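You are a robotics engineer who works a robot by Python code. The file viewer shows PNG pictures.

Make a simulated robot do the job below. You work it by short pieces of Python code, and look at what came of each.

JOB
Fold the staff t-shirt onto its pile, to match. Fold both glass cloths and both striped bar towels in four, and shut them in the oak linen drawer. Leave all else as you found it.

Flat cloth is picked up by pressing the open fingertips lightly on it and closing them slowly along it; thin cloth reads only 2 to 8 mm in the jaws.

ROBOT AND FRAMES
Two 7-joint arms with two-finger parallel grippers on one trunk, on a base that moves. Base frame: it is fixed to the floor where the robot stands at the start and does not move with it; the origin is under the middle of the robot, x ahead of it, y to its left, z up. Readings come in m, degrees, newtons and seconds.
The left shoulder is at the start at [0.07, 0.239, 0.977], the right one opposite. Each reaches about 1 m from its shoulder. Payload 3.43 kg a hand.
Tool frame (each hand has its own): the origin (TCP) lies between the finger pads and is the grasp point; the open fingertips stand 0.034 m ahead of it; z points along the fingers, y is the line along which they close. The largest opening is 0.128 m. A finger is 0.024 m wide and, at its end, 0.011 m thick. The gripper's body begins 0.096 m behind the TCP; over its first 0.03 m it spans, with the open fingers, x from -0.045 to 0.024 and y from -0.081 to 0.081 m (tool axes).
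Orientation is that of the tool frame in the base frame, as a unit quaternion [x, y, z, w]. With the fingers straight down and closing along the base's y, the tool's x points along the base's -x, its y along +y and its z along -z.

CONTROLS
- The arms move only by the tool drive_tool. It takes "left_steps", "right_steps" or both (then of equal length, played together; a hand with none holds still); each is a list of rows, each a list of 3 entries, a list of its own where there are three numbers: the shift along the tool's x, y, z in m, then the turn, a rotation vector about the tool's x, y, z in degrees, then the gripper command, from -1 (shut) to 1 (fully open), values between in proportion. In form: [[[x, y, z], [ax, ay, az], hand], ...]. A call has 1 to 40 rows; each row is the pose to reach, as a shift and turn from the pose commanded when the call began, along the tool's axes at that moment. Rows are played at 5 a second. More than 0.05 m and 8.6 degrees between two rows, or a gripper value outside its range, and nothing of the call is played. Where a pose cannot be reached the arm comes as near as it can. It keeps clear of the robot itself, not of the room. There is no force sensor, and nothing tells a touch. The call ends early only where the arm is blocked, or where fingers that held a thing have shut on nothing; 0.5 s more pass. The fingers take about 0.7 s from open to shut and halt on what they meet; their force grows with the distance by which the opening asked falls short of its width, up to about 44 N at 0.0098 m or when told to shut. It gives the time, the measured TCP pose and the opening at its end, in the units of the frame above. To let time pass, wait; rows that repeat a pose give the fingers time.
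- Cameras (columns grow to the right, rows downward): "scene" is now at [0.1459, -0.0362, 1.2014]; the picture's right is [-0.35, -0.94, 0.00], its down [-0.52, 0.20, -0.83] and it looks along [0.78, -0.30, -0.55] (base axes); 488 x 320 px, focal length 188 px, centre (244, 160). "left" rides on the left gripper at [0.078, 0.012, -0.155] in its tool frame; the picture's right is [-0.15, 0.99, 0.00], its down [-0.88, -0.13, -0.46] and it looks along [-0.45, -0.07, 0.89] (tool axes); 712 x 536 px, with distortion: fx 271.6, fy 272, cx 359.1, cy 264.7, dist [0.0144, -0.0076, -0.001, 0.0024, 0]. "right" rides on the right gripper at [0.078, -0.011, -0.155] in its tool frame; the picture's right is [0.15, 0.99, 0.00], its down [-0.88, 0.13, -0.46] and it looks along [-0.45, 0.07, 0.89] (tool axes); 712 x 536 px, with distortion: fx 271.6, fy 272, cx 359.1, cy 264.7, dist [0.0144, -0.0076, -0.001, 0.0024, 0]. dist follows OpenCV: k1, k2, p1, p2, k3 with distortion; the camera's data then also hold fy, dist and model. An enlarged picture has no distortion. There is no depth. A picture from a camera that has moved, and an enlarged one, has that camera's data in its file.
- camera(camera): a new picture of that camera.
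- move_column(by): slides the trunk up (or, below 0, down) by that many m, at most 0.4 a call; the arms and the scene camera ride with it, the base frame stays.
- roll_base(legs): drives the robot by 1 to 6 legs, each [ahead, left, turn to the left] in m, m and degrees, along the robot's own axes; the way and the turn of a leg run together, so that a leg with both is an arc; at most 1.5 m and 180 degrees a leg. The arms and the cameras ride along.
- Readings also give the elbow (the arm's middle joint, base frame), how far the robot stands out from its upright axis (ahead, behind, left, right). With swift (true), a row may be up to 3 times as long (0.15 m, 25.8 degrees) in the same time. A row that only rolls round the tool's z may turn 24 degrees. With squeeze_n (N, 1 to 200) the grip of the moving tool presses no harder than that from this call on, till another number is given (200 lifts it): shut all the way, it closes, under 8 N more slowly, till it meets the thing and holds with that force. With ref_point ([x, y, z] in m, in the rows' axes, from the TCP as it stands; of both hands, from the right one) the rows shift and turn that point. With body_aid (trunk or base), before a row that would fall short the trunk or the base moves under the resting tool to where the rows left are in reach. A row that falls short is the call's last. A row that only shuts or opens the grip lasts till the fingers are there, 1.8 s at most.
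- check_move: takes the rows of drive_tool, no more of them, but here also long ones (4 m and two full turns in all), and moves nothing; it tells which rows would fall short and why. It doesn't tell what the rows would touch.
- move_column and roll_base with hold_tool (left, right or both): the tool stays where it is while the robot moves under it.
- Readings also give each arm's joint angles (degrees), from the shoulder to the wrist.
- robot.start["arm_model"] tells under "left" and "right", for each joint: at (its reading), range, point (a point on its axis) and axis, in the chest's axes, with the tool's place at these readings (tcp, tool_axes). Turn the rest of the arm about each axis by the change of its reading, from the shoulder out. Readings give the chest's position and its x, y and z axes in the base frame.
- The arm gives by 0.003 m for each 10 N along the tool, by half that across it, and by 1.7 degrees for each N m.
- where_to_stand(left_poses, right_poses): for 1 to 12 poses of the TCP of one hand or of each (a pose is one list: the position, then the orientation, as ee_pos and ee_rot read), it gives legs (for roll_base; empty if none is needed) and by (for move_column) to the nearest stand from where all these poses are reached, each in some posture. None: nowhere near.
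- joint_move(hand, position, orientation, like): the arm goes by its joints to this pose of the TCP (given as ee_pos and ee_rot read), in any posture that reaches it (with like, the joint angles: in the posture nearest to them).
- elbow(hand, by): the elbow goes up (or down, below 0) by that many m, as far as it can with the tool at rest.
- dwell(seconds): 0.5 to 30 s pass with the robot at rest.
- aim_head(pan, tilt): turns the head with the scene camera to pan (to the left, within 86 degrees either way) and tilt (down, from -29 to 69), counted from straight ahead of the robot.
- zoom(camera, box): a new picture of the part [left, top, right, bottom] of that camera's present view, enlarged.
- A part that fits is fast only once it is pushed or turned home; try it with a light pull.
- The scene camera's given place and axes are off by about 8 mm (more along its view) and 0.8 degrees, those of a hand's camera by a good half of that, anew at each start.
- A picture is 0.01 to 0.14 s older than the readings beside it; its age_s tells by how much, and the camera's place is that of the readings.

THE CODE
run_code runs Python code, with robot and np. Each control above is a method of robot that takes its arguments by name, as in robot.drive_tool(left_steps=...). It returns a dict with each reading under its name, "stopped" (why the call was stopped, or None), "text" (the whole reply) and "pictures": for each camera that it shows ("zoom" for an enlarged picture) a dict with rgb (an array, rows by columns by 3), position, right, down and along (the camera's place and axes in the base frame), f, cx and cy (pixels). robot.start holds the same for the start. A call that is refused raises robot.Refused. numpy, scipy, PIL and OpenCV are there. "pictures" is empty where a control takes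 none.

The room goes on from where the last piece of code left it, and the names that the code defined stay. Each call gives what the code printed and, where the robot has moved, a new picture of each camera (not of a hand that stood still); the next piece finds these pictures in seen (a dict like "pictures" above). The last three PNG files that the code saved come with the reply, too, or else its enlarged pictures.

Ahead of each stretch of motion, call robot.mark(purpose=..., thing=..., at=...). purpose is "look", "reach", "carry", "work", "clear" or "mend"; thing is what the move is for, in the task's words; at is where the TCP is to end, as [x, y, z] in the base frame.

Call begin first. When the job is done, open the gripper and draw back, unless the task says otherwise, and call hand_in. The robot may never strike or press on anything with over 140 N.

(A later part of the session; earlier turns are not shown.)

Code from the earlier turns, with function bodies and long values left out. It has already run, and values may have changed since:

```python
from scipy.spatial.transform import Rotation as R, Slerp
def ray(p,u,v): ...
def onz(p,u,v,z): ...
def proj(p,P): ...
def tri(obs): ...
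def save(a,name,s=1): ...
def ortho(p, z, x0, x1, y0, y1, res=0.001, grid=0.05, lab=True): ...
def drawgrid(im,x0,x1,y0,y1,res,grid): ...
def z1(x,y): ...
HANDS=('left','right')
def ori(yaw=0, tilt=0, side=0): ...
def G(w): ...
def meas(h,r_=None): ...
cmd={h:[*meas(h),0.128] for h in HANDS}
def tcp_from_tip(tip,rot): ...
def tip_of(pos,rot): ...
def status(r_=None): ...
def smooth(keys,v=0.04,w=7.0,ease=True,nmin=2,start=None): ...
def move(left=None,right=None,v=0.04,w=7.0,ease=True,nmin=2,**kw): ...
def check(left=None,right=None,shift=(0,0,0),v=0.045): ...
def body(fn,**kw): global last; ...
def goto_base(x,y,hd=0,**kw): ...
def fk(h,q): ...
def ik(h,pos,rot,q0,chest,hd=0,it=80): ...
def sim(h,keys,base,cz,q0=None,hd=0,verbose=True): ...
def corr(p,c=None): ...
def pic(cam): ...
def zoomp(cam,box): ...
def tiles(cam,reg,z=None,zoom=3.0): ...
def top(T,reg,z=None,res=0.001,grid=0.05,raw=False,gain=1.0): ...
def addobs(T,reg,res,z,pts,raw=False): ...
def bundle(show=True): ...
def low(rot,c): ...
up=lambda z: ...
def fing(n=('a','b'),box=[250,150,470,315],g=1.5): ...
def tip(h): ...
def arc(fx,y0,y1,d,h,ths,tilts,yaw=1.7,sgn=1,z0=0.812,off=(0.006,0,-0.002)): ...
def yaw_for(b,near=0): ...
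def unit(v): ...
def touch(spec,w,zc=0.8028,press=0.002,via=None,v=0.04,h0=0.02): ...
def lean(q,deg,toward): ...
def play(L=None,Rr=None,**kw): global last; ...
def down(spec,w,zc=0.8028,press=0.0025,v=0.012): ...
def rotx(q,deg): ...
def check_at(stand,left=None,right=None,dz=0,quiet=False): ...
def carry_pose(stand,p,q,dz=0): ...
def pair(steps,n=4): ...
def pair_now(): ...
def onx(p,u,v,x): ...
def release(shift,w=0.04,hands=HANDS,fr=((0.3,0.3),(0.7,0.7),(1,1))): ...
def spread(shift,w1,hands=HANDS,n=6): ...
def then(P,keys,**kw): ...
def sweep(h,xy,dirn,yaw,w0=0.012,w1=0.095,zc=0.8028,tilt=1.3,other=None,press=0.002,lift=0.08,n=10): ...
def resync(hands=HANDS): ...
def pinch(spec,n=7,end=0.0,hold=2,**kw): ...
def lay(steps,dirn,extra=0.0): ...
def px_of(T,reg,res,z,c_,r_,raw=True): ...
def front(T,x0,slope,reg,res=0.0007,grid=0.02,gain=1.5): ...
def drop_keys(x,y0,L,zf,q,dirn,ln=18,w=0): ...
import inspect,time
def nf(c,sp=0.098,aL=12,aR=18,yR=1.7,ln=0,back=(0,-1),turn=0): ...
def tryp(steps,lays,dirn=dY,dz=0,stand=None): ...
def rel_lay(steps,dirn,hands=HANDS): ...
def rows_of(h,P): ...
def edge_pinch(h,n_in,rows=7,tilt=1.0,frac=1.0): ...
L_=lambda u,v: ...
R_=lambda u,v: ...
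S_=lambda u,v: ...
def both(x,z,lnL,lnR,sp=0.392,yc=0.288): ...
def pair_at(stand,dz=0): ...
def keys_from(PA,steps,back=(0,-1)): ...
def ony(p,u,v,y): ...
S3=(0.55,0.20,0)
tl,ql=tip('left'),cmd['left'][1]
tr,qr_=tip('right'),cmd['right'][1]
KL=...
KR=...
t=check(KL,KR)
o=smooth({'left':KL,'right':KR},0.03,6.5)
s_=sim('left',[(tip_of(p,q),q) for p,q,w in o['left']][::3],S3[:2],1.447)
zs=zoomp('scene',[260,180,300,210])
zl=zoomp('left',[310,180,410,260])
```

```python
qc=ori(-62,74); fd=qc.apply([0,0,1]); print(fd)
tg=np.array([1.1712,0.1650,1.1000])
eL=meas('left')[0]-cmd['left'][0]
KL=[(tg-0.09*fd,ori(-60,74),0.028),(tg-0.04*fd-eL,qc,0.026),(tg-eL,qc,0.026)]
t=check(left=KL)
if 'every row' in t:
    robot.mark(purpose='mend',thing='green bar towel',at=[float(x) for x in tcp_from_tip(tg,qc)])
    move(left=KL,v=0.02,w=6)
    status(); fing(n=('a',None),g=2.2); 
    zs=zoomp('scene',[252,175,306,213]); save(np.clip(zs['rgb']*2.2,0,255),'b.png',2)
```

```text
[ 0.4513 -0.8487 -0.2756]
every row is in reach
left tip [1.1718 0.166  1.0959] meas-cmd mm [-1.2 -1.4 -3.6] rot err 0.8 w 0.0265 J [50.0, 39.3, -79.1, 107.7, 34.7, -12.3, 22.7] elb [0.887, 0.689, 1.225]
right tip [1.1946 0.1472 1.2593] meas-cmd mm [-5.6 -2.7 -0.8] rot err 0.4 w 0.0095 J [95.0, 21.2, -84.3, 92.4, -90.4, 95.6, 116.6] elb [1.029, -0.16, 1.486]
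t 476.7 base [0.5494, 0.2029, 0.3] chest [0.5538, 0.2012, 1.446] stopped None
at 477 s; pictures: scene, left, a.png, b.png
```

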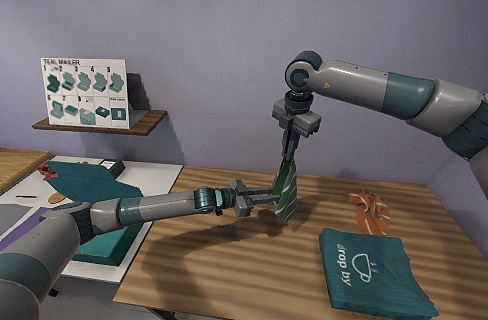

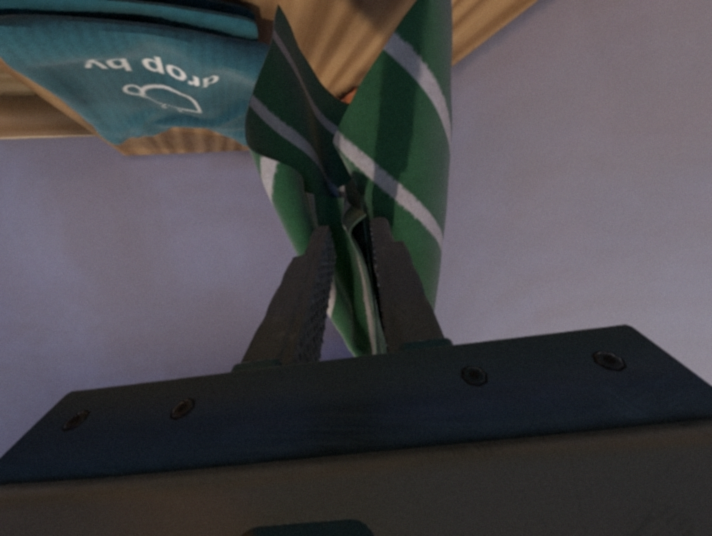

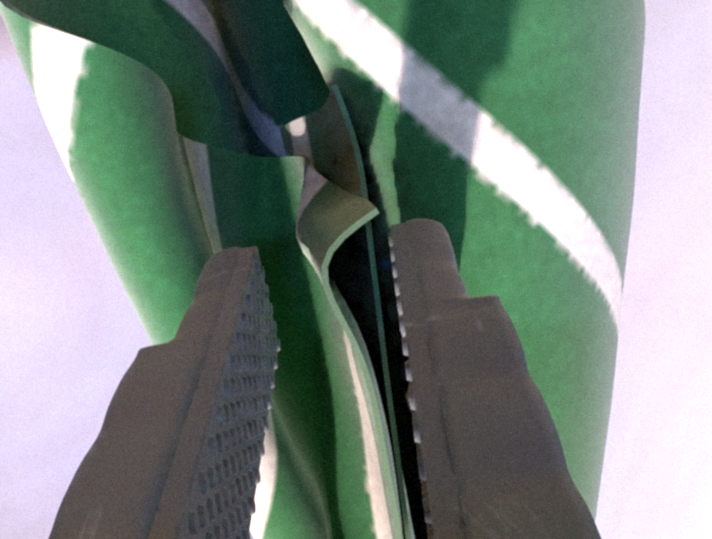

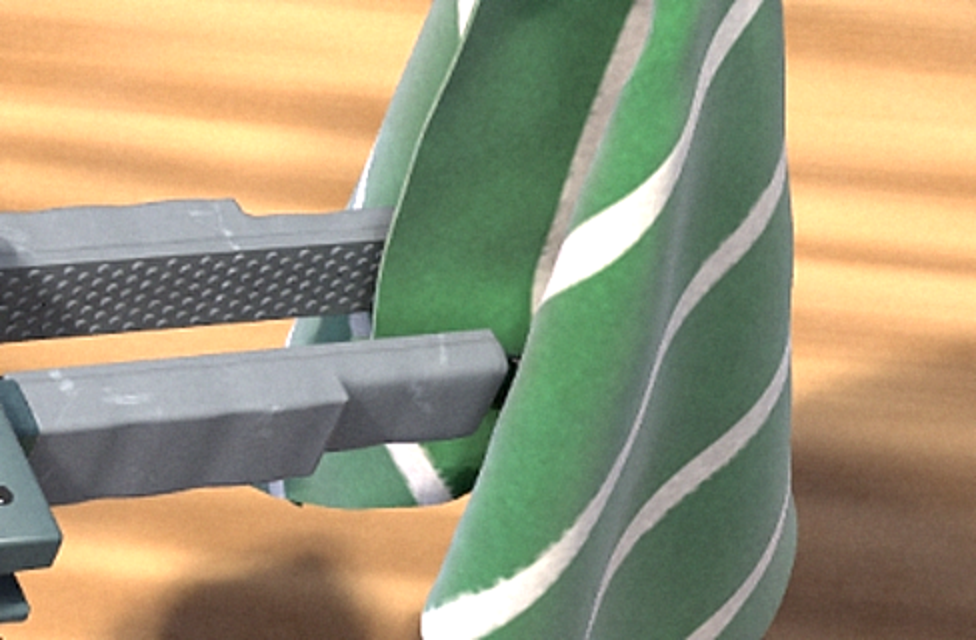

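```python
t0=tip('left')
P=[(tcp_from_tip(t0+(-fd*0.002+up(0.005))*(i+1)/4,qc),qc,0.026*(3-i)/4) for i in range(4)]
P.append((P[-1][0]-fd*0.0012,qc,0))
play(P,None); status(); fing(n=('a',None),g=2.2)
zs=zoomp('scene',[252,175,306,213]); save(np.clip(zs['rgb']*2.2,0,255),'b.png',2)
```

```text
left tip [1.1704 0.1685 1.102 ] meas-cmd mm [-1.1 -1.8 -3.4] rot err 0.9 w 0.002 J [50.3, 39.8, -78.9, 108.6, 35.1, -12.9, 22.9] elb [0.887, 0.692, 1.228]
right tip [1.1946 0.1473 1.2594] meas-cmd mm [-5.6 -2.6 -0.7] rot err 0.4 w 0.0095 J [95.0, 21.2, -84.3, 92.4, -90.4, 95.6, 116.6] elb [1.029, -0.16, 1.486]
t 479.0 base [0.5494, 0.2029, 0.3] chest [0.5537, 0.2012, 1.446] stopped None
at 479 s; pictures: scene, left, a.png, b.png
```

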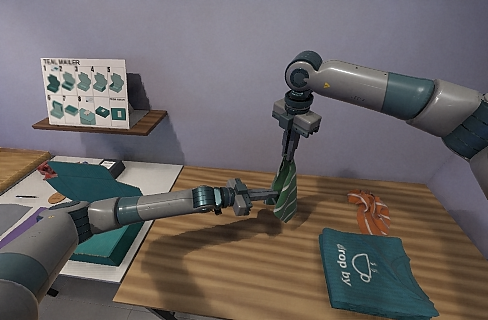

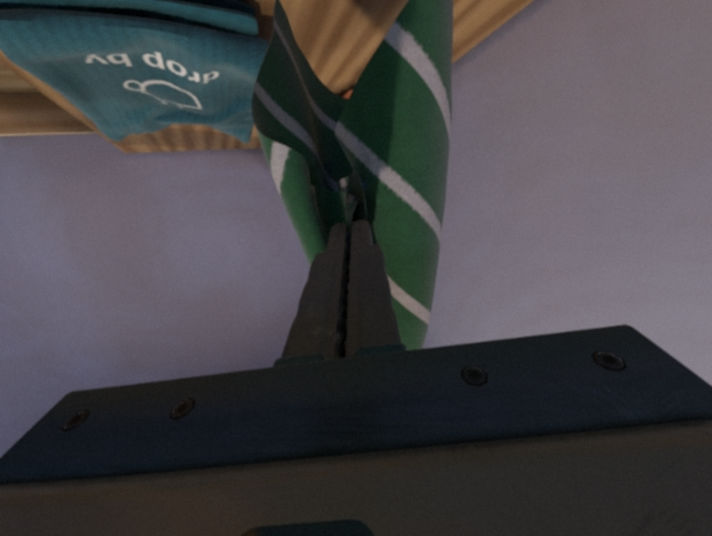

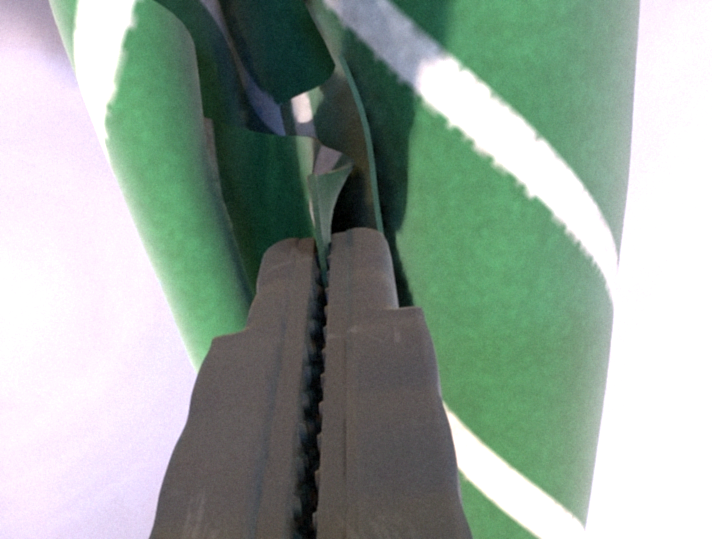

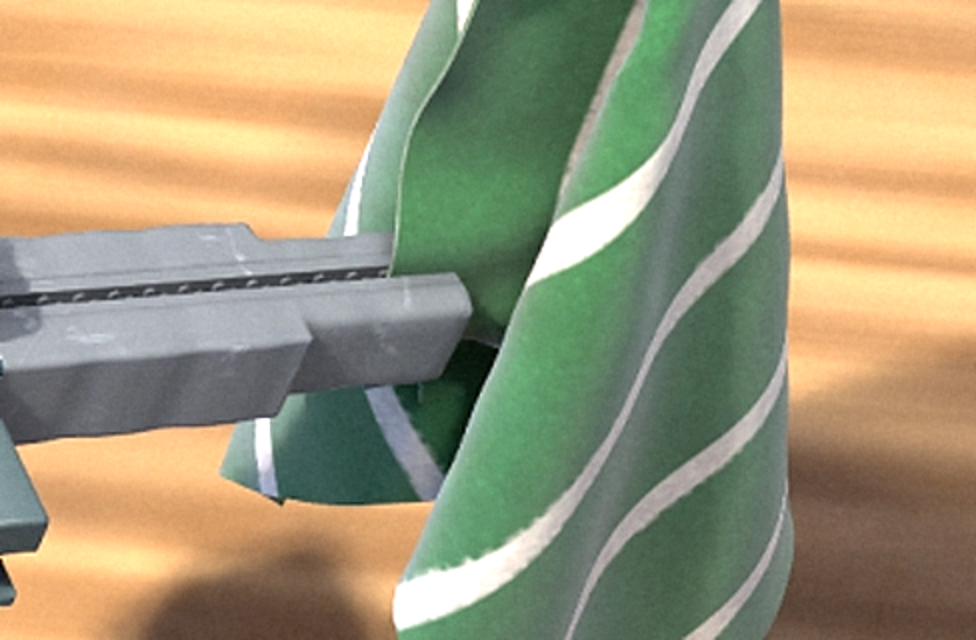

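```python
tr,qr_=tip('right'),cmd['right'][1]
KL1=[((1.15,0.25,1.19),ori(-70,52),0),((1.17,0.30,1.30),lean(ori(-84,20),6,(1,0)),0),((1.19,0.305,1.37),lean(ori(-90,0),12,(1,0)),0)]
KR1=[((1.195,0.15,1.30),lean(ori(-215),7,(1,0)),0),((1.195,0.145,1.34),lean(ori(-200),10,(1,0)),0),((1.195,0.14,1.36),lean(ori(-188),12,(1,0)),0)]
KL2=[((1.195,0.305,1.385),lean(ori(-90,-6),13,(1,0)),0),((1.20,0.30,1.40),lean(ori(-95,-14),15,(1,0)),0),((1.20,0.30,1.41),lean(ori(-100,-22),16,(1,0)),0),((1.20,0.30,1.41),lean(ori(-105,-26),16,(1,0)),0)]
KR2=[((1.185,0.11,1.385),lean(ori(-183),12,(1,0)),0.035),((1.14,0.02,1.27),ori(-155,-28),0.036),((1.07,-0.01,1.13),ori(-135,-52),0.036),((1.05,0.08,1.06),ori(-130,-70),0.036)]
print([round(float(np.linalg.norm(np.array(a[0])-b[0])),3) for a,b in zip(KL1,KR1)], np.linalg.norm(tip('left')-tip('right')))
t=check(KL1+KL2,KR1+KR2)
o1=smooth({'left':KL1,'right':KR1},0.03,6.5)
pl,pr=o1['left'][-1],o1['right'][-1]
o1['left']+=[(pl[0]+up(0.002),pl[1],0),(pl[0]+up(0.005),pl[1],0)]; o1['right']+=[(pr[0]+up(0.002),pr[1],0.018),(pr[0]+up(0.006),pr[1],0.034)]
P=then(o1,{'left':KL2,'right':KR2},v=0.035,w=6.5)
for h in HANDS: s_=sim(h,[(tip_of(p,q),q) for p,q,w in P[h]][::3],S3[:2],1.447)
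```

```text
[0.155, 0.162, 0.165] 0.15802710552057472
every row is in reach
left [1.169 0.178 1.113] err 0.000 [ 53.  43. -82. 110.  38. -12.  23.] elb [0.9  0.7  1.25]
left [1.152 0.235 1.17 ] err 0.000 [  87.   48. -109.  117.   70.  -15.   10.] elb [0.93 0.74 1.42]
left [1.154 0.273 1.229] err 0.000 [ 105.   46. -114.  115.  101.  -33.  -14.] elb [0.93 0.72 1.52]
left [1.167 0.298 1.287] err 0.000 [ 114.   40. -111.  107.  110.  -55.  -22.] elb [0.95 0.69 1.58]
left [1.182 0.304 1.346] err 0.000 [ 122.   30. -111.  100.  110.  -72.  -23.] elb [0.96 0.62 1.64]
left [1.19  0.305 1.372] err 0.000 [ 124.   26. -110.   97.  109.  -78.  -24.] elb [0.96 0.59 1.66]
left [1.195 0.305 1.385] err 0.000 [ 125.   22. -111.   94.  107.  -83.  -23.] elb [0.96 0.57 1.67]
left [1.199 0.302 1.395] err 0.000 [ 126.   19. -111.   93.  106.  -86.  -24.] elb [0.97 0.55 1.68]
left [1.2   0.3   1.402] err 0.000 [ 126.   16. -112.   92.  104.  -88.  -25.] elb [0.97 0.53 1.69]
left [1.2   0.3   1.409] err 0.000 [ 127.   14. -112.   92.  103.  -91.  -26.] elb [0.97 0.51 1.7 ]
left [1.2  0.3  1.41] err 0.000 [ 128.   12. -114.   93.  101.  -92.  -27.] elb [0.97 0.49 1.7 ]
left [1.2  0.3  1.41] err 0.000 [ 128.   11. -114.   94.   99.  -93.  -29.] elb [0.97 0.49 1.7 ]
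right [1.199 0.15  1.264] err 0.000 [ 96.  20. -86.  90. -89.  94. 115.] elb [ 1.03 -0.15  1.49]
right [1.195 0.15  1.291] err 0.000 [ 99.  20. -87.  91. -87.  94. 109.] elb [ 1.03 -0.16  1.52]
right [1.195 0.149 1.315] err 0.000 [103.  20. -88.  92. -85.  94. 101.] elb [ 1.03 -0.16  1.54]
right [1.195 0.146 1.336] err 0.000 [105.  21. -89.  92. -84.  93.  94.] elb [ 1.02 -0.16  1.56]
right [1.195 0.142 1.354] err 0.000 [108.  21. -90.  93. -84.  92.  84.] elb [ 1.01 -0.17  1.57]
right [1.195 0.14  1.362] err 0.000 [109.  22. -90.  93. -83.  92.  80.] elb [ 1.01 -0.17  1.58]
right [1.185 0.109 1.385] err 0.000 [112.  26. -91.  96. -80.  92.  73.] elb [ 0.99 -0.2   1.6 ]
right [1.161 0.05  1.334] err 0.000 [106.  40. -89. 115. -92.  84.  63.] elb [ 0.96 -0.29  1.55]
right [1.132 0.014 1.254] err 0.000 [  95.   54.  -89.  130. -109.   71.   53.] elb [ 0.9  -0.37  1.47]
right [ 1.088 -0.006  1.17 ] err 0.000 [  76.   69.  -92.  139. -133.   47.   44.] elb [ 0.8  -0.43  1.4 ]
right [1.06  0.008 1.1  ] err 0.000 [  40.   72.  -75.  134. -161.   24.   44.] elb [ 0.73 -0.44  1.33]
right [1.05 0.08 1.06] err 0.000 [   9.   56.  -48.  128. -160.   18.   24.] elb [ 0.69 -0.38  1.2 ]
at 480 s; pictures: scene
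```

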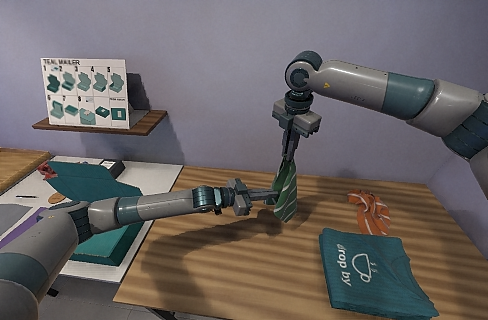

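```python
KR2=[((1.185,0.11,1.385),lean(ori(-183),12,(1,0)),0.035),((1.17,0.03,1.27),ori(-150,-25),0.036),((1.14,0.02,1.15),ori(-122,-45),0.036),((1.13,0.08,1.08),ori(-112,-60),0.036)]
t=check(KL1+KL2,KR1+KR2)
P=then(o1,{'left':KL2,'right':KR2},v=0.035,w=6.5)
s_=sim('right',[(tip_of(p,q),q) for p,q,w in P['right']][15::3],S3[:2],1.447)
if 'every row' in t:
    robot.mark(purpose='mend',thing='green bar towel',at=[1.19,0.28,1.44])
    play(P['left'],P['right']); status(); time.sleep(3.5)
    p=pic('scene'); uv=proj(corr(p),[tip('left')-up(0.30)])[0]; print(uv)
    zs=zoomp('scene',[uv[0]-90,uv[1]-65,uv[0]+90,uv[1]+55]); save(np.clip(zs['rgb']*1.9,0,255),'a.png',2)
```

```text
every row is in reach
right [1.195 0.14  1.362] err 0.000 [105.  21. -84.  93. -87.  97.  80.] elb [ 1.02 -0.17  1.56]
right [1.185 0.108 1.385] err 0.000 [108.  26. -85.  96. -83.  97.  74.] elb [ 1.   -0.2   1.58]
right [1.176 0.055 1.337] err 0.000 [101.  38. -82. 110. -92.  90.  58.] elb [ 0.97 -0.28  1.52]
right [1.169 0.029 1.263] err 0.000 [  89.   48.  -80.  119. -102.   78.   41.] elb [ 0.93 -0.34  1.45]
right [1.152 0.022 1.2  ] err 0.000 [  76.   58.  -78.  124. -107.   59.   21.] elb [ 0.87 -0.39  1.4 ]
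right [1.137 0.026 1.133] err 0.000 [  65.   63.  -81.  119. -100.   35.   -8.] elb [ 0.83 -0.41  1.36]
right [1.13 0.08 1.08] err 0.000 [ 55.  58. -83. 112. -83.  20. -37.] elb [ 0.84 -0.39  1.31]
left tip [1.2013 0.2942 1.4073] meas-cmd mm [ 1.6 -6.1 -2.7] rot err 0.8 w 0.002 J [130.0, 8.1, -116.7, 91.9, 101.6, -91.0, -29.8] elb [0.953, 0.474, 1.71]
right tip [1.1254 0.0784 1.0793] meas-cmd mm [-4.8 -1.6 -0.8] rot err 0.5 w 0.0368 J [58.9, 59.5, -87.5, 113.1, -82.0, 17.0, -37.3] elb [0.833, -0.39, 1.321]
t 487.8 base [0.5494, 0.2029, 0.3] chest [0.5531, 0.1986, 1.4458] stopped None
[241.9008 182.1208]
at 492 s; pictures: scene, right, left, a.png
```

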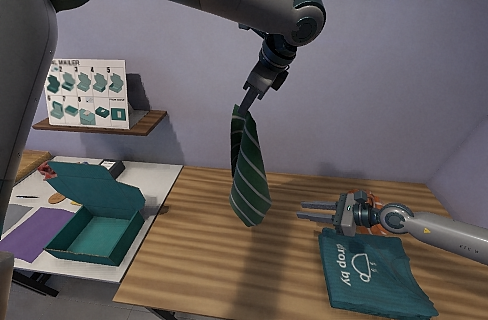

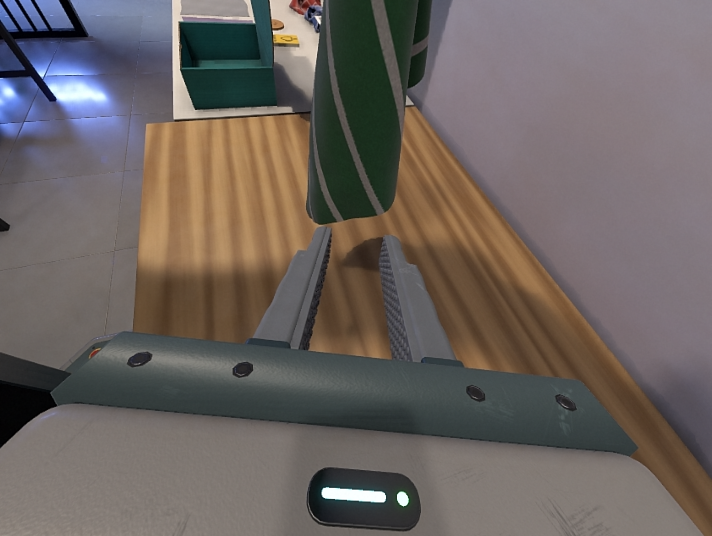

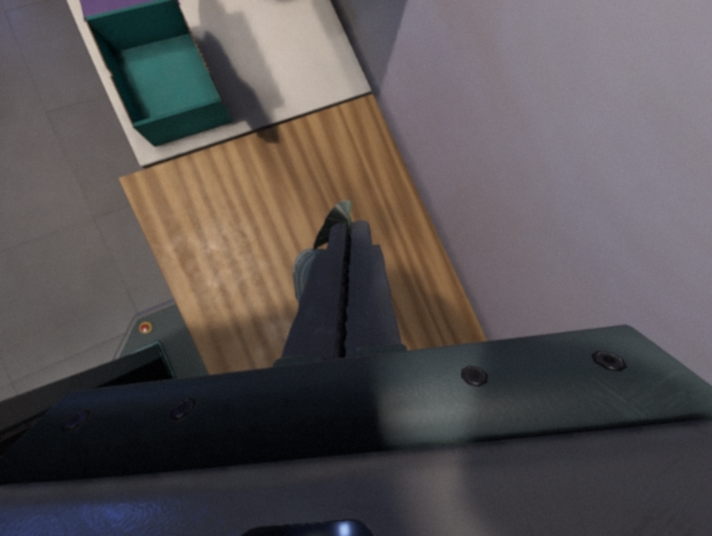

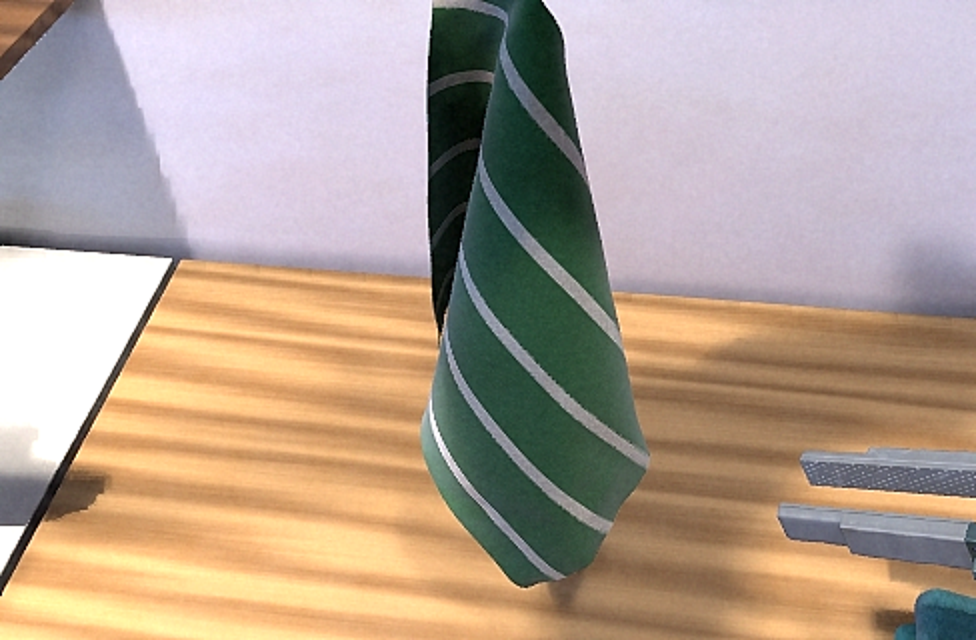

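```python
KL=[((1.20,0.30,1.41),lean(ori(-55,-18),15,(1,0)),0),((1.20,0.305,1.41),lean(ori(0,-10),15,(1,0)),0),((1.20,0.31,1.41),lean(ori(50,-5),15,(1,0)),0)]
t=check(KL)
if 'every row' in t:
    robot.mark(purpose='mend',thing='green bar towel',at=[1.19,0.31,1.44])
    move(left=KL,v=0.03,w=7); status(); time.sleep(3.5)
    p=pic('scene'); uv=proj(corr(p),[tip('left')-up(0.30)])[0]; print(uv)
    zs=zoomp('scene',[uv[0]-90,uv[1]-65,uv[0]+90,uv[1]+55]); save(np.clip(zs['rgb']*2.1,0,255),'a.png',2)
    zr=zoomp('right',[200,0,520,240]); save(np.clip(zr['rgb']*2.2,0,255),'b.png',1.4)
    zl=zoomp('left',[240,120,480,300]); save(np.clip(zl['rgb']*2.0,0,255),'c.png',1.4)
```

```text
every row is in reach
left tip [1.2005 0.3038 1.4073] meas-cmd mm [ 0.7 -6.7 -2.6] rot err 1.0 w 0.002 J [134.8, 20.8, -124.2, 91.2, 124.2, -68.7, 103.8] elb [0.918, 0.57, 1.722]
right tip [1.1251 0.0784 1.0792] meas-cmd mm [-5.1 -1.6 -0.9] rot err 0.5 w 0.0368 J [58.9, 59.5, -87.4, 113.1, -81.9, 17.0, -37.5] elb [0.833, -0.39, 1.32]
t 497.4 base [0.5494, 0.2029, 0.3] chest [0.5527, 0.1987, 1.4458] stopped None
[239.5203 181.8525]
at 502 s; pictures: scene, left, a.png, b.png, c.png
```

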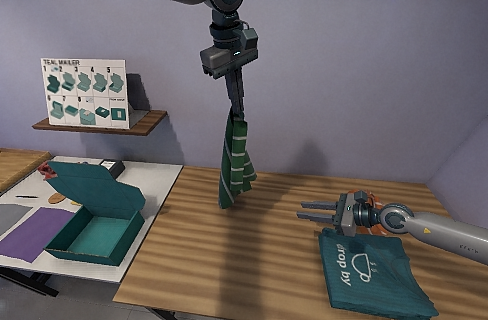

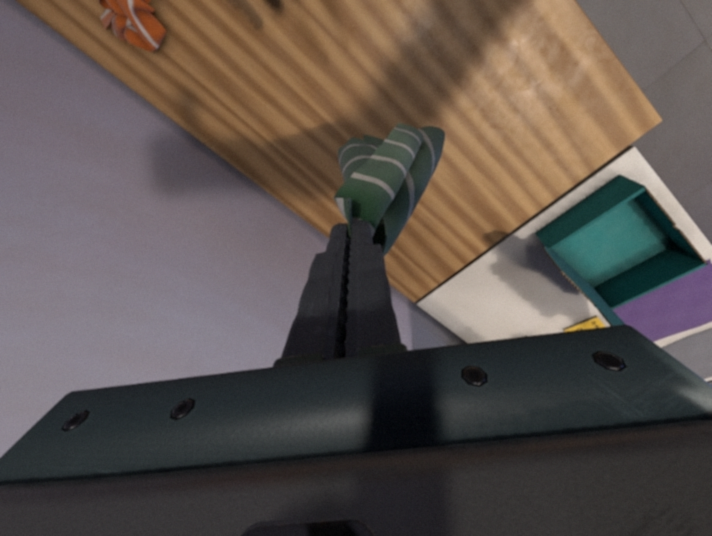

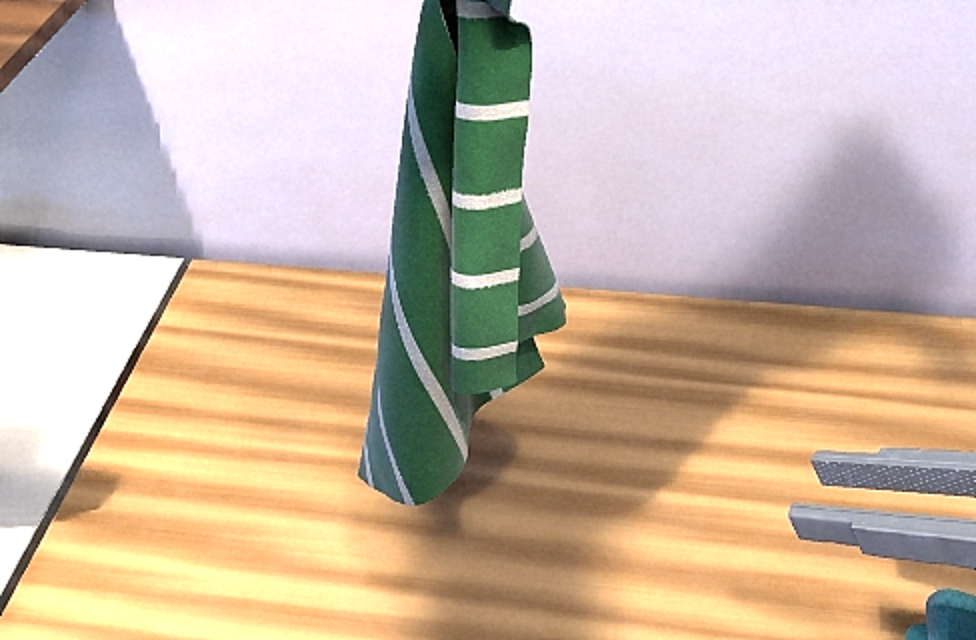

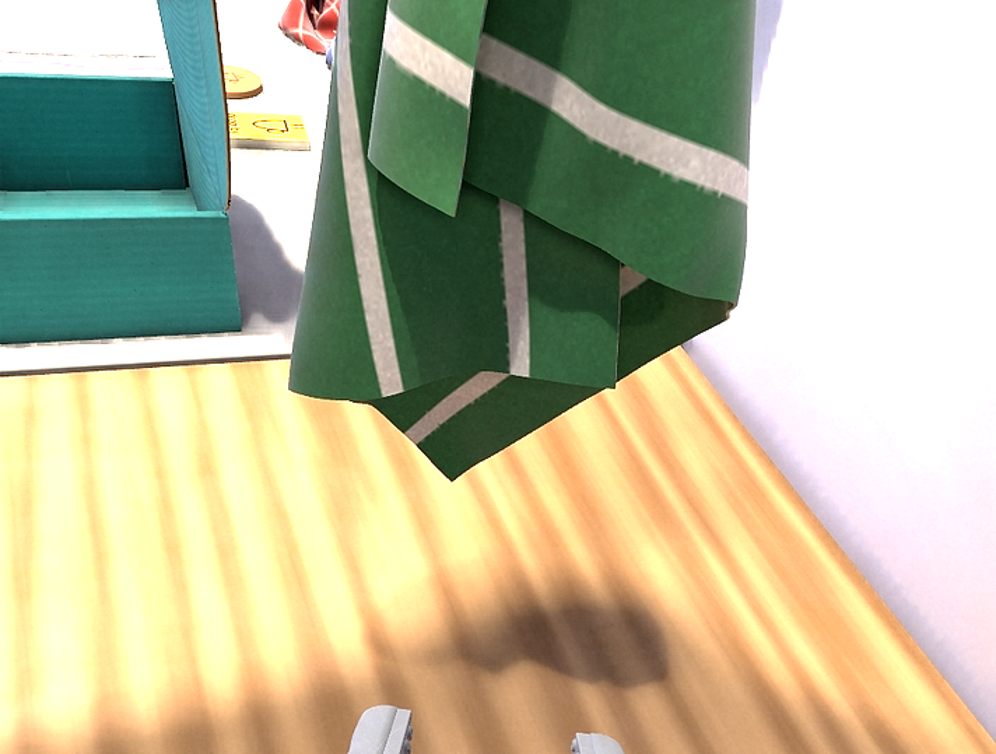

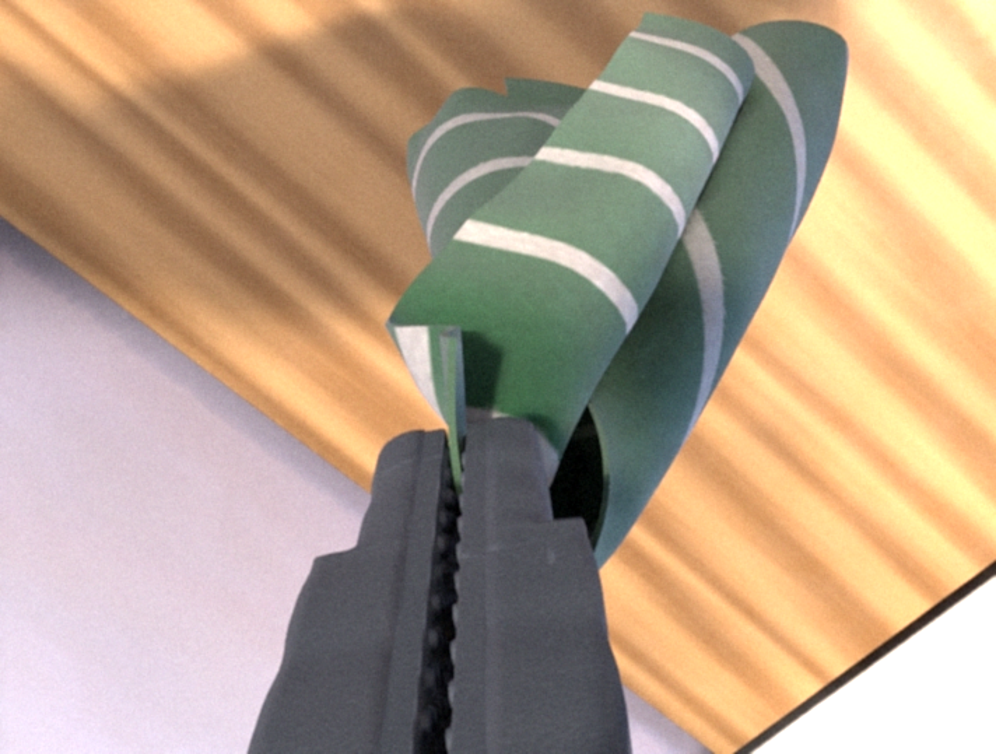

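```python
cl,cr,cs=corr(zl),corr(zr),corr(zs)
print('corner',tri([R_(615,388),S_(543,366)]))
print('s1',tri([R_(519,376),S_(496,394)]))
print('edge up',tri([R_(620,300),S_(533,337)]))
print('short corner',tri([R_(454,216),S_(519,388)]))
print('flute bottom',tri([R_(700,298),S_(563,328)]))
```

```text
corner (array([1.242 , 0.2717, 1.0516]), [4.912544119755004, 1.6604643215894843])
s1 (array([1.2151, 0.306 , 1.0397]), [0.7139183339854683, 0.2638456665805497])
edge up (array([1.2405, 0.2799, 1.0831]), [2.1157870081682533, 0.6683206151900615])
short corner (array([1.169 , 0.2803, 1.1097]), [8.802006889376681, 2.76365901569803])
flute bottom (array([1.2549, 0.2566, 1.0909]), [16.4694508007168, 4.848486539787385])
at 502 s; pictures: none, as the robot has not moved
```

```python
tl,ql=tip('left'),cmd['left'][1]; Rz=R.from_euler('z',-45,degrees=True); tm=tip_of(*meas('left'))
cp=tm+Rz.apply(np.array([1.242,0.272,1.052])-tm); print(cp)
qg=ori(-97,-81); fg=qg.apply([0,0,1]); print(fg)
KL=[(tl,R.from_euler('z',-22,degrees=True)*ql,0),(tl,Rz*ql,0)]
KR=[((1.17,0.11,1.075),ori(-103,-72),0.034),(cp-0.065*fg+up(0.008),qg,0.032)]
t=check(KL+[KL[-1]],KR+[(cp+0.022*fg+up(0.008),qg,0.03)])
if 'every row' in t:
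    robot.mark(purpose='mend',thing='green bar towel',at=[float(x) for x in cp])
    move(left=KL,right=KR,v=0.025,w=5); status(); time.sleep(3.5)
    zs=zoomp('scene',[215,160,305,220]); save(np.clip(zs['rgb']*2.2,0,255),'a.png',2)
    zr=zoomp('right',[250,90,490,270]); save(np.clip(zr['rgb']*2.4,0,255),'b.png',1.4)
```

```text
[1.2073 0.252  1.052 ]
[ 0.1204  0.9803 -0.1564]
every row is in reach
left tip [1.2009 0.3054 1.4072] meas-cmd mm [ 1.3 -5.1 -2.7] rot err 1.0 w 0.002 J [126.0, 26.1, -112.7, 86.3, 124.2, -76.5, 56.8] elb [0.944, 0.604, 1.671]
right tip [1.1954 0.1872 1.07  ] meas-cmd mm [-4.1 -1.  -0.3] rot err 0.5 w 0.0337 J [41.4, 34.3, -58.9, 79.1, -42.4, 45.6, -93.1] elb [0.878, -0.255, 1.181]
t 509.1 base [0.5494, 0.2029, 0.3] chest [0.5536, 0.1999, 1.4465] stopped None
at 510 s; pictures: scene, right, left, a.png, b.png
```

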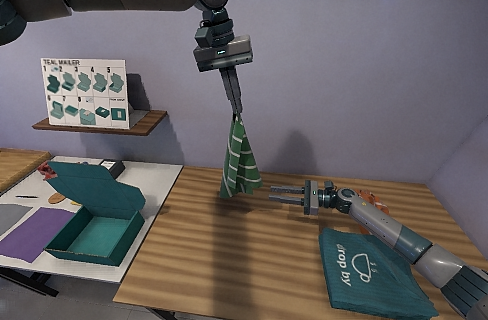

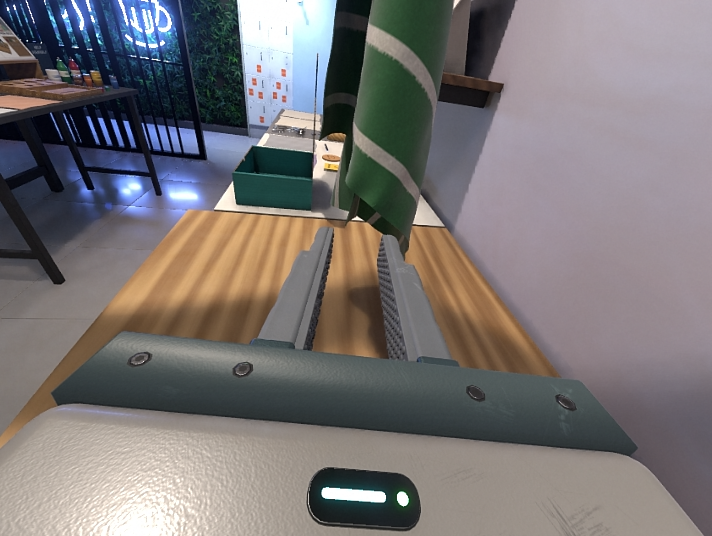

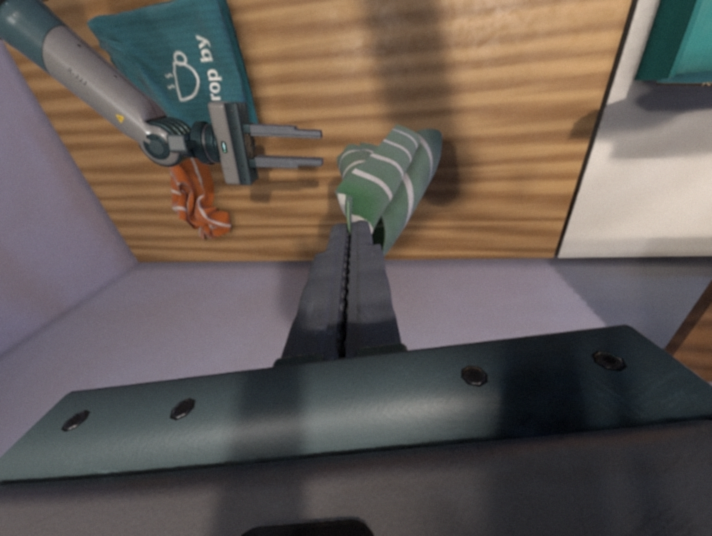

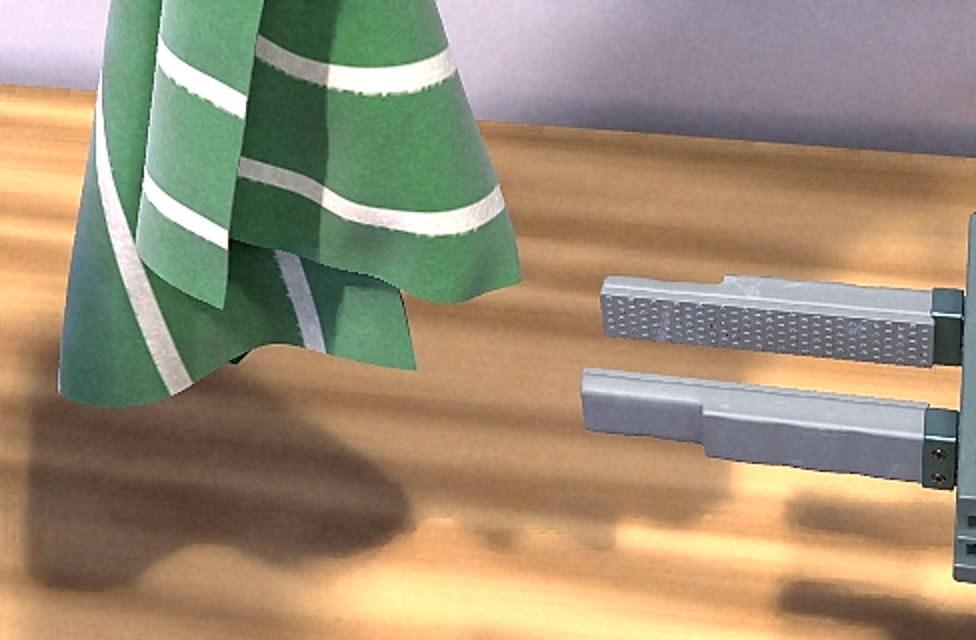

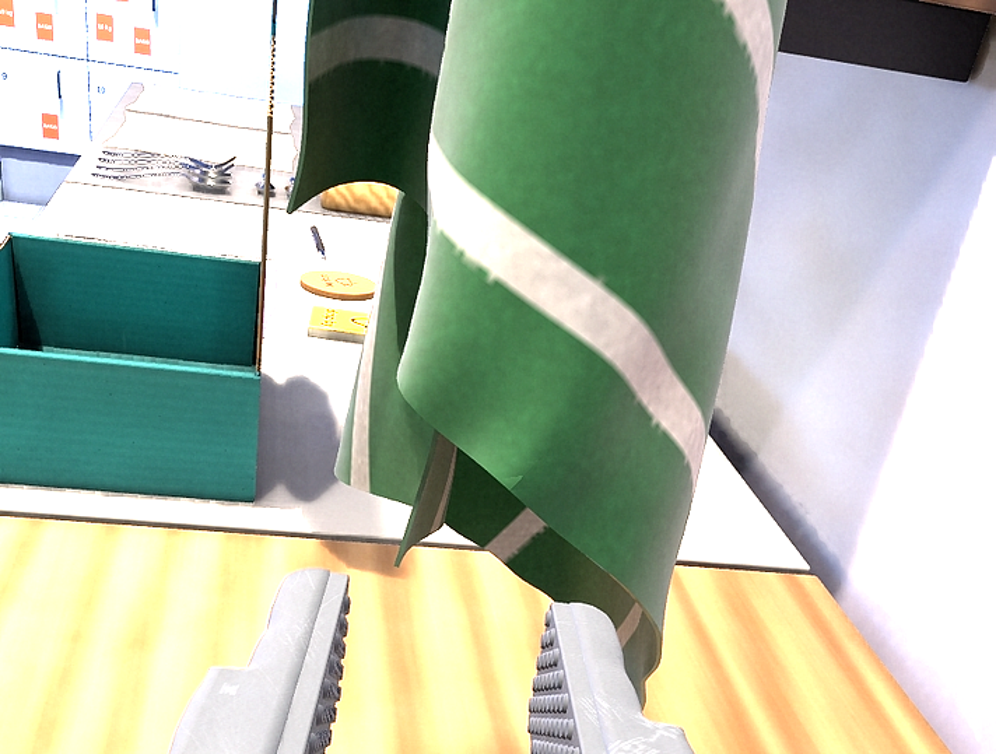

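```python
cr,cs=corr(zr),corr(zs)
Cc,_r=tri([R_(398,566),S_(416,370)]); print('corner',Cc,_r)
print('s1',tri([R_(438,530),S_(316,350)]))
print('flute A',tri([R_(400,385),S_(450,302)]))
print('flute B',tri([R_(520,480),S_(520,280)]),tri([R_(600,575),S_(520,280)]))
print('edge up',tri([R_(432,440),S_(402,295)]))
```

```text
corner [1.1928 0.2545 1.0512] [0.15035309232671032, 0.06638529487493164]
s1 (array([1.2066, 0.2952, 1.0407]), [2.209474402608748, 1.0867141110473464])
flute A (array([1.1869, 0.2425, 1.0988]), [0.05326674887533993, 0.020858733265393774])
flute B (array([1.2091, 0.2184, 1.0909]), [2.951130315511754, 1.0652996006919093]) (array([1.2286, 0.2187, 1.0709]), [7.134749901919374, 2.6517184486220224])
edge up (array([1.1992, 0.261 , 1.0821]), [7.554235537919723, 3.2021951982899286])
at 510 s; pictures: none, as the robot has not moved
```

```python
qg=ori(-101,-82); fg=qg.apply([0,0,1]); tg=np.array([1.1985,0.2765,1.0595]); eR=meas('right')[0]-cmd['right'][0]
KR=[(tg-0.055*fg-eR,qg,0.028),(tg-eR,qg,0.028)]
robot.mark(purpose='mend',thing='green bar towel',at=[float(x) for x in tcp_from_tip(tg,qg)])
move(right=KR,v=0.018,w=5)
zs=zoomp('scene',[215,160,305,220]); save(np.clip(zs['rgb']*2.2,0,255),'a.png',2); fing(n=(None,'b'),g=2.0); status()
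```

```text
left tip [1.2013 0.306  1.4072] meas-cmd mm [ 1.6 -4.5 -2.7] rot err 1.0 w 0.002 J [126.0, 26.1, -112.7, 86.3, 124.2, -76.5, 56.8] elb [0.944, 0.604, 1.671]
right tip [1.1988 0.2753 1.0598] meas-cmd mm [-3.8 -2.3 -0. ] rot err 0.4 w 0.0298 J [40.8, 26.9, -61.7, 80.1, -47.1, 33.9, -90.0] elb [0.89, -0.204, 1.158]
t 513.3 base [0.5494, 0.2029, 0.3] chest [0.5538, 0.2005, 1.4465] stopped None
at 514 s; pictures: scene, right, a.png, b.png
```

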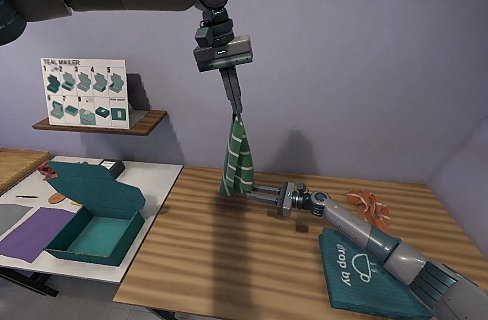

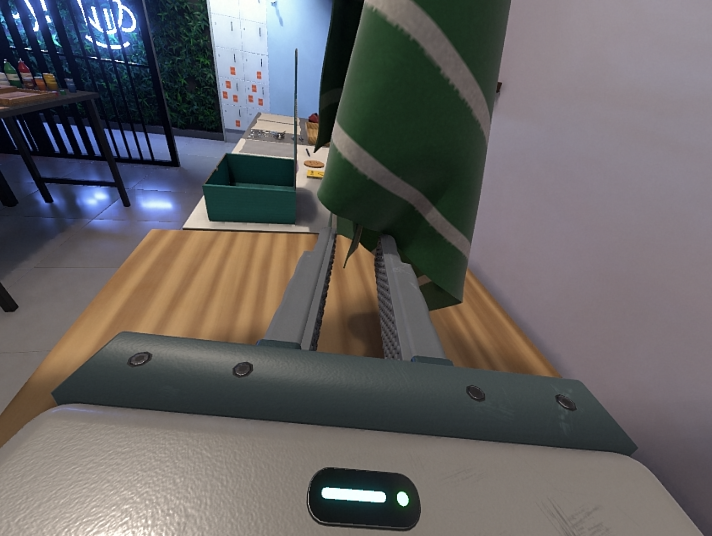

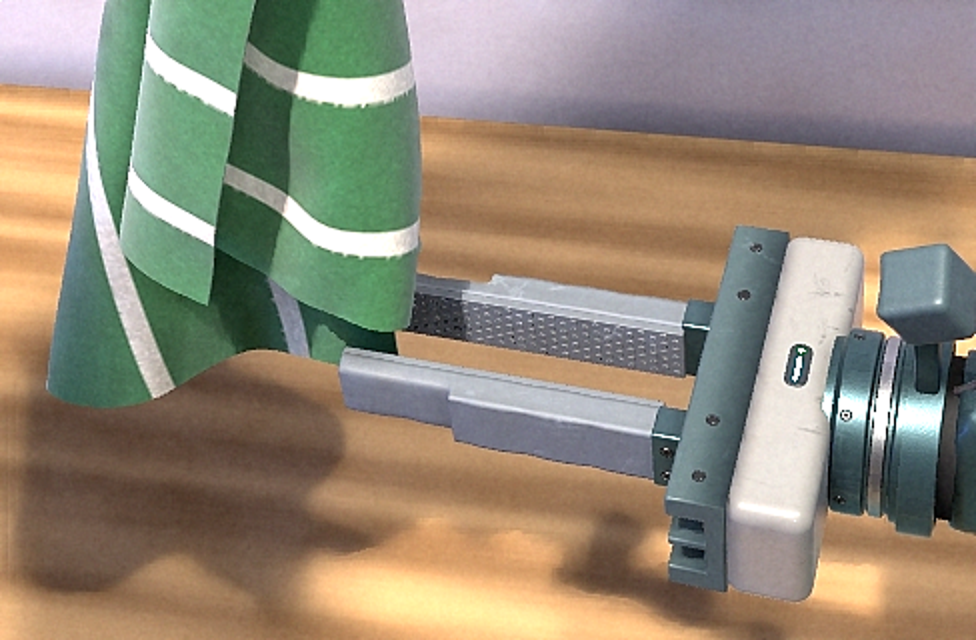

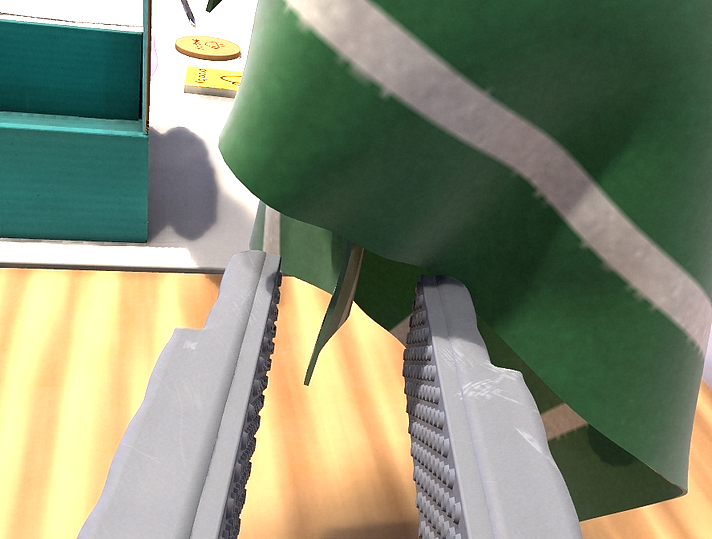

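```python
tl,ql=tip('left'),cmd['left'][1]; tr=tip('right')
qg2=ori(-101,-80); fg2=qg2.apply([0,0,1])
KL=[(tl,R.from_euler('z',4,degrees=True)*ql,0),(tl,R.from_euler('z',24,degrees=True)*ql,0),(tl,R.from_euler('z',45,degrees=True)*ql,0)]
KR=[(tr-0.06*fg,qg,0.028),((1.175,0.195,1.09),qg2,0.028),((1.162,0.215,1.133),qg2,0.028)]
t=check(KL,KR)
if 'every row' in t:
    robot.mark(purpose='mend',thing='green bar towel',at=[1.16,0.18,1.14])
    move(left=KL,right=KR,v=0.025,w=5); status(); time.sleep(3.5)
    zs=zoomp('scene',[210,150,300,210]); save(np.clip(zs['rgb']*2.2,0,255),'a.png',2)
    zr=zoomp('right',[250,90,490,270]); save(np.clip(zr['rgb']*2.2,0,255),'b.png',1.4)
    zl=zoomp('left',[240,100,480,280]); save(np.clip(zl['rgb']*1.8,0,255),'c.png',1.4)
```

```text
every row is in reach
left tip [1.2008 0.305  1.4067] meas-cmd mm [ 1.2 -5.5 -3.2] rot err 1.0 w 0.002 J [134.9, 20.7, -124.6, 91.1, 124.7, -68.5, 103.7] elb [0.918, 0.569, 1.723]
right tip [1.1578 0.212  1.1323] meas-cmd mm [-4.4 -3.  -0.9] rot err 0.5 w 0.0298 J [45.5, 41.3, -66.5, 99.1, -48.1, 27.0, -78.4] elb [0.874, -0.297, 1.217]
t 517.1 base [0.5494, 0.2029, 0.3] chest [0.5533, 0.1997, 1.4463] stopped None
at 518 s; pictures: scene, right, left, a.png, b.png, c.png
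```

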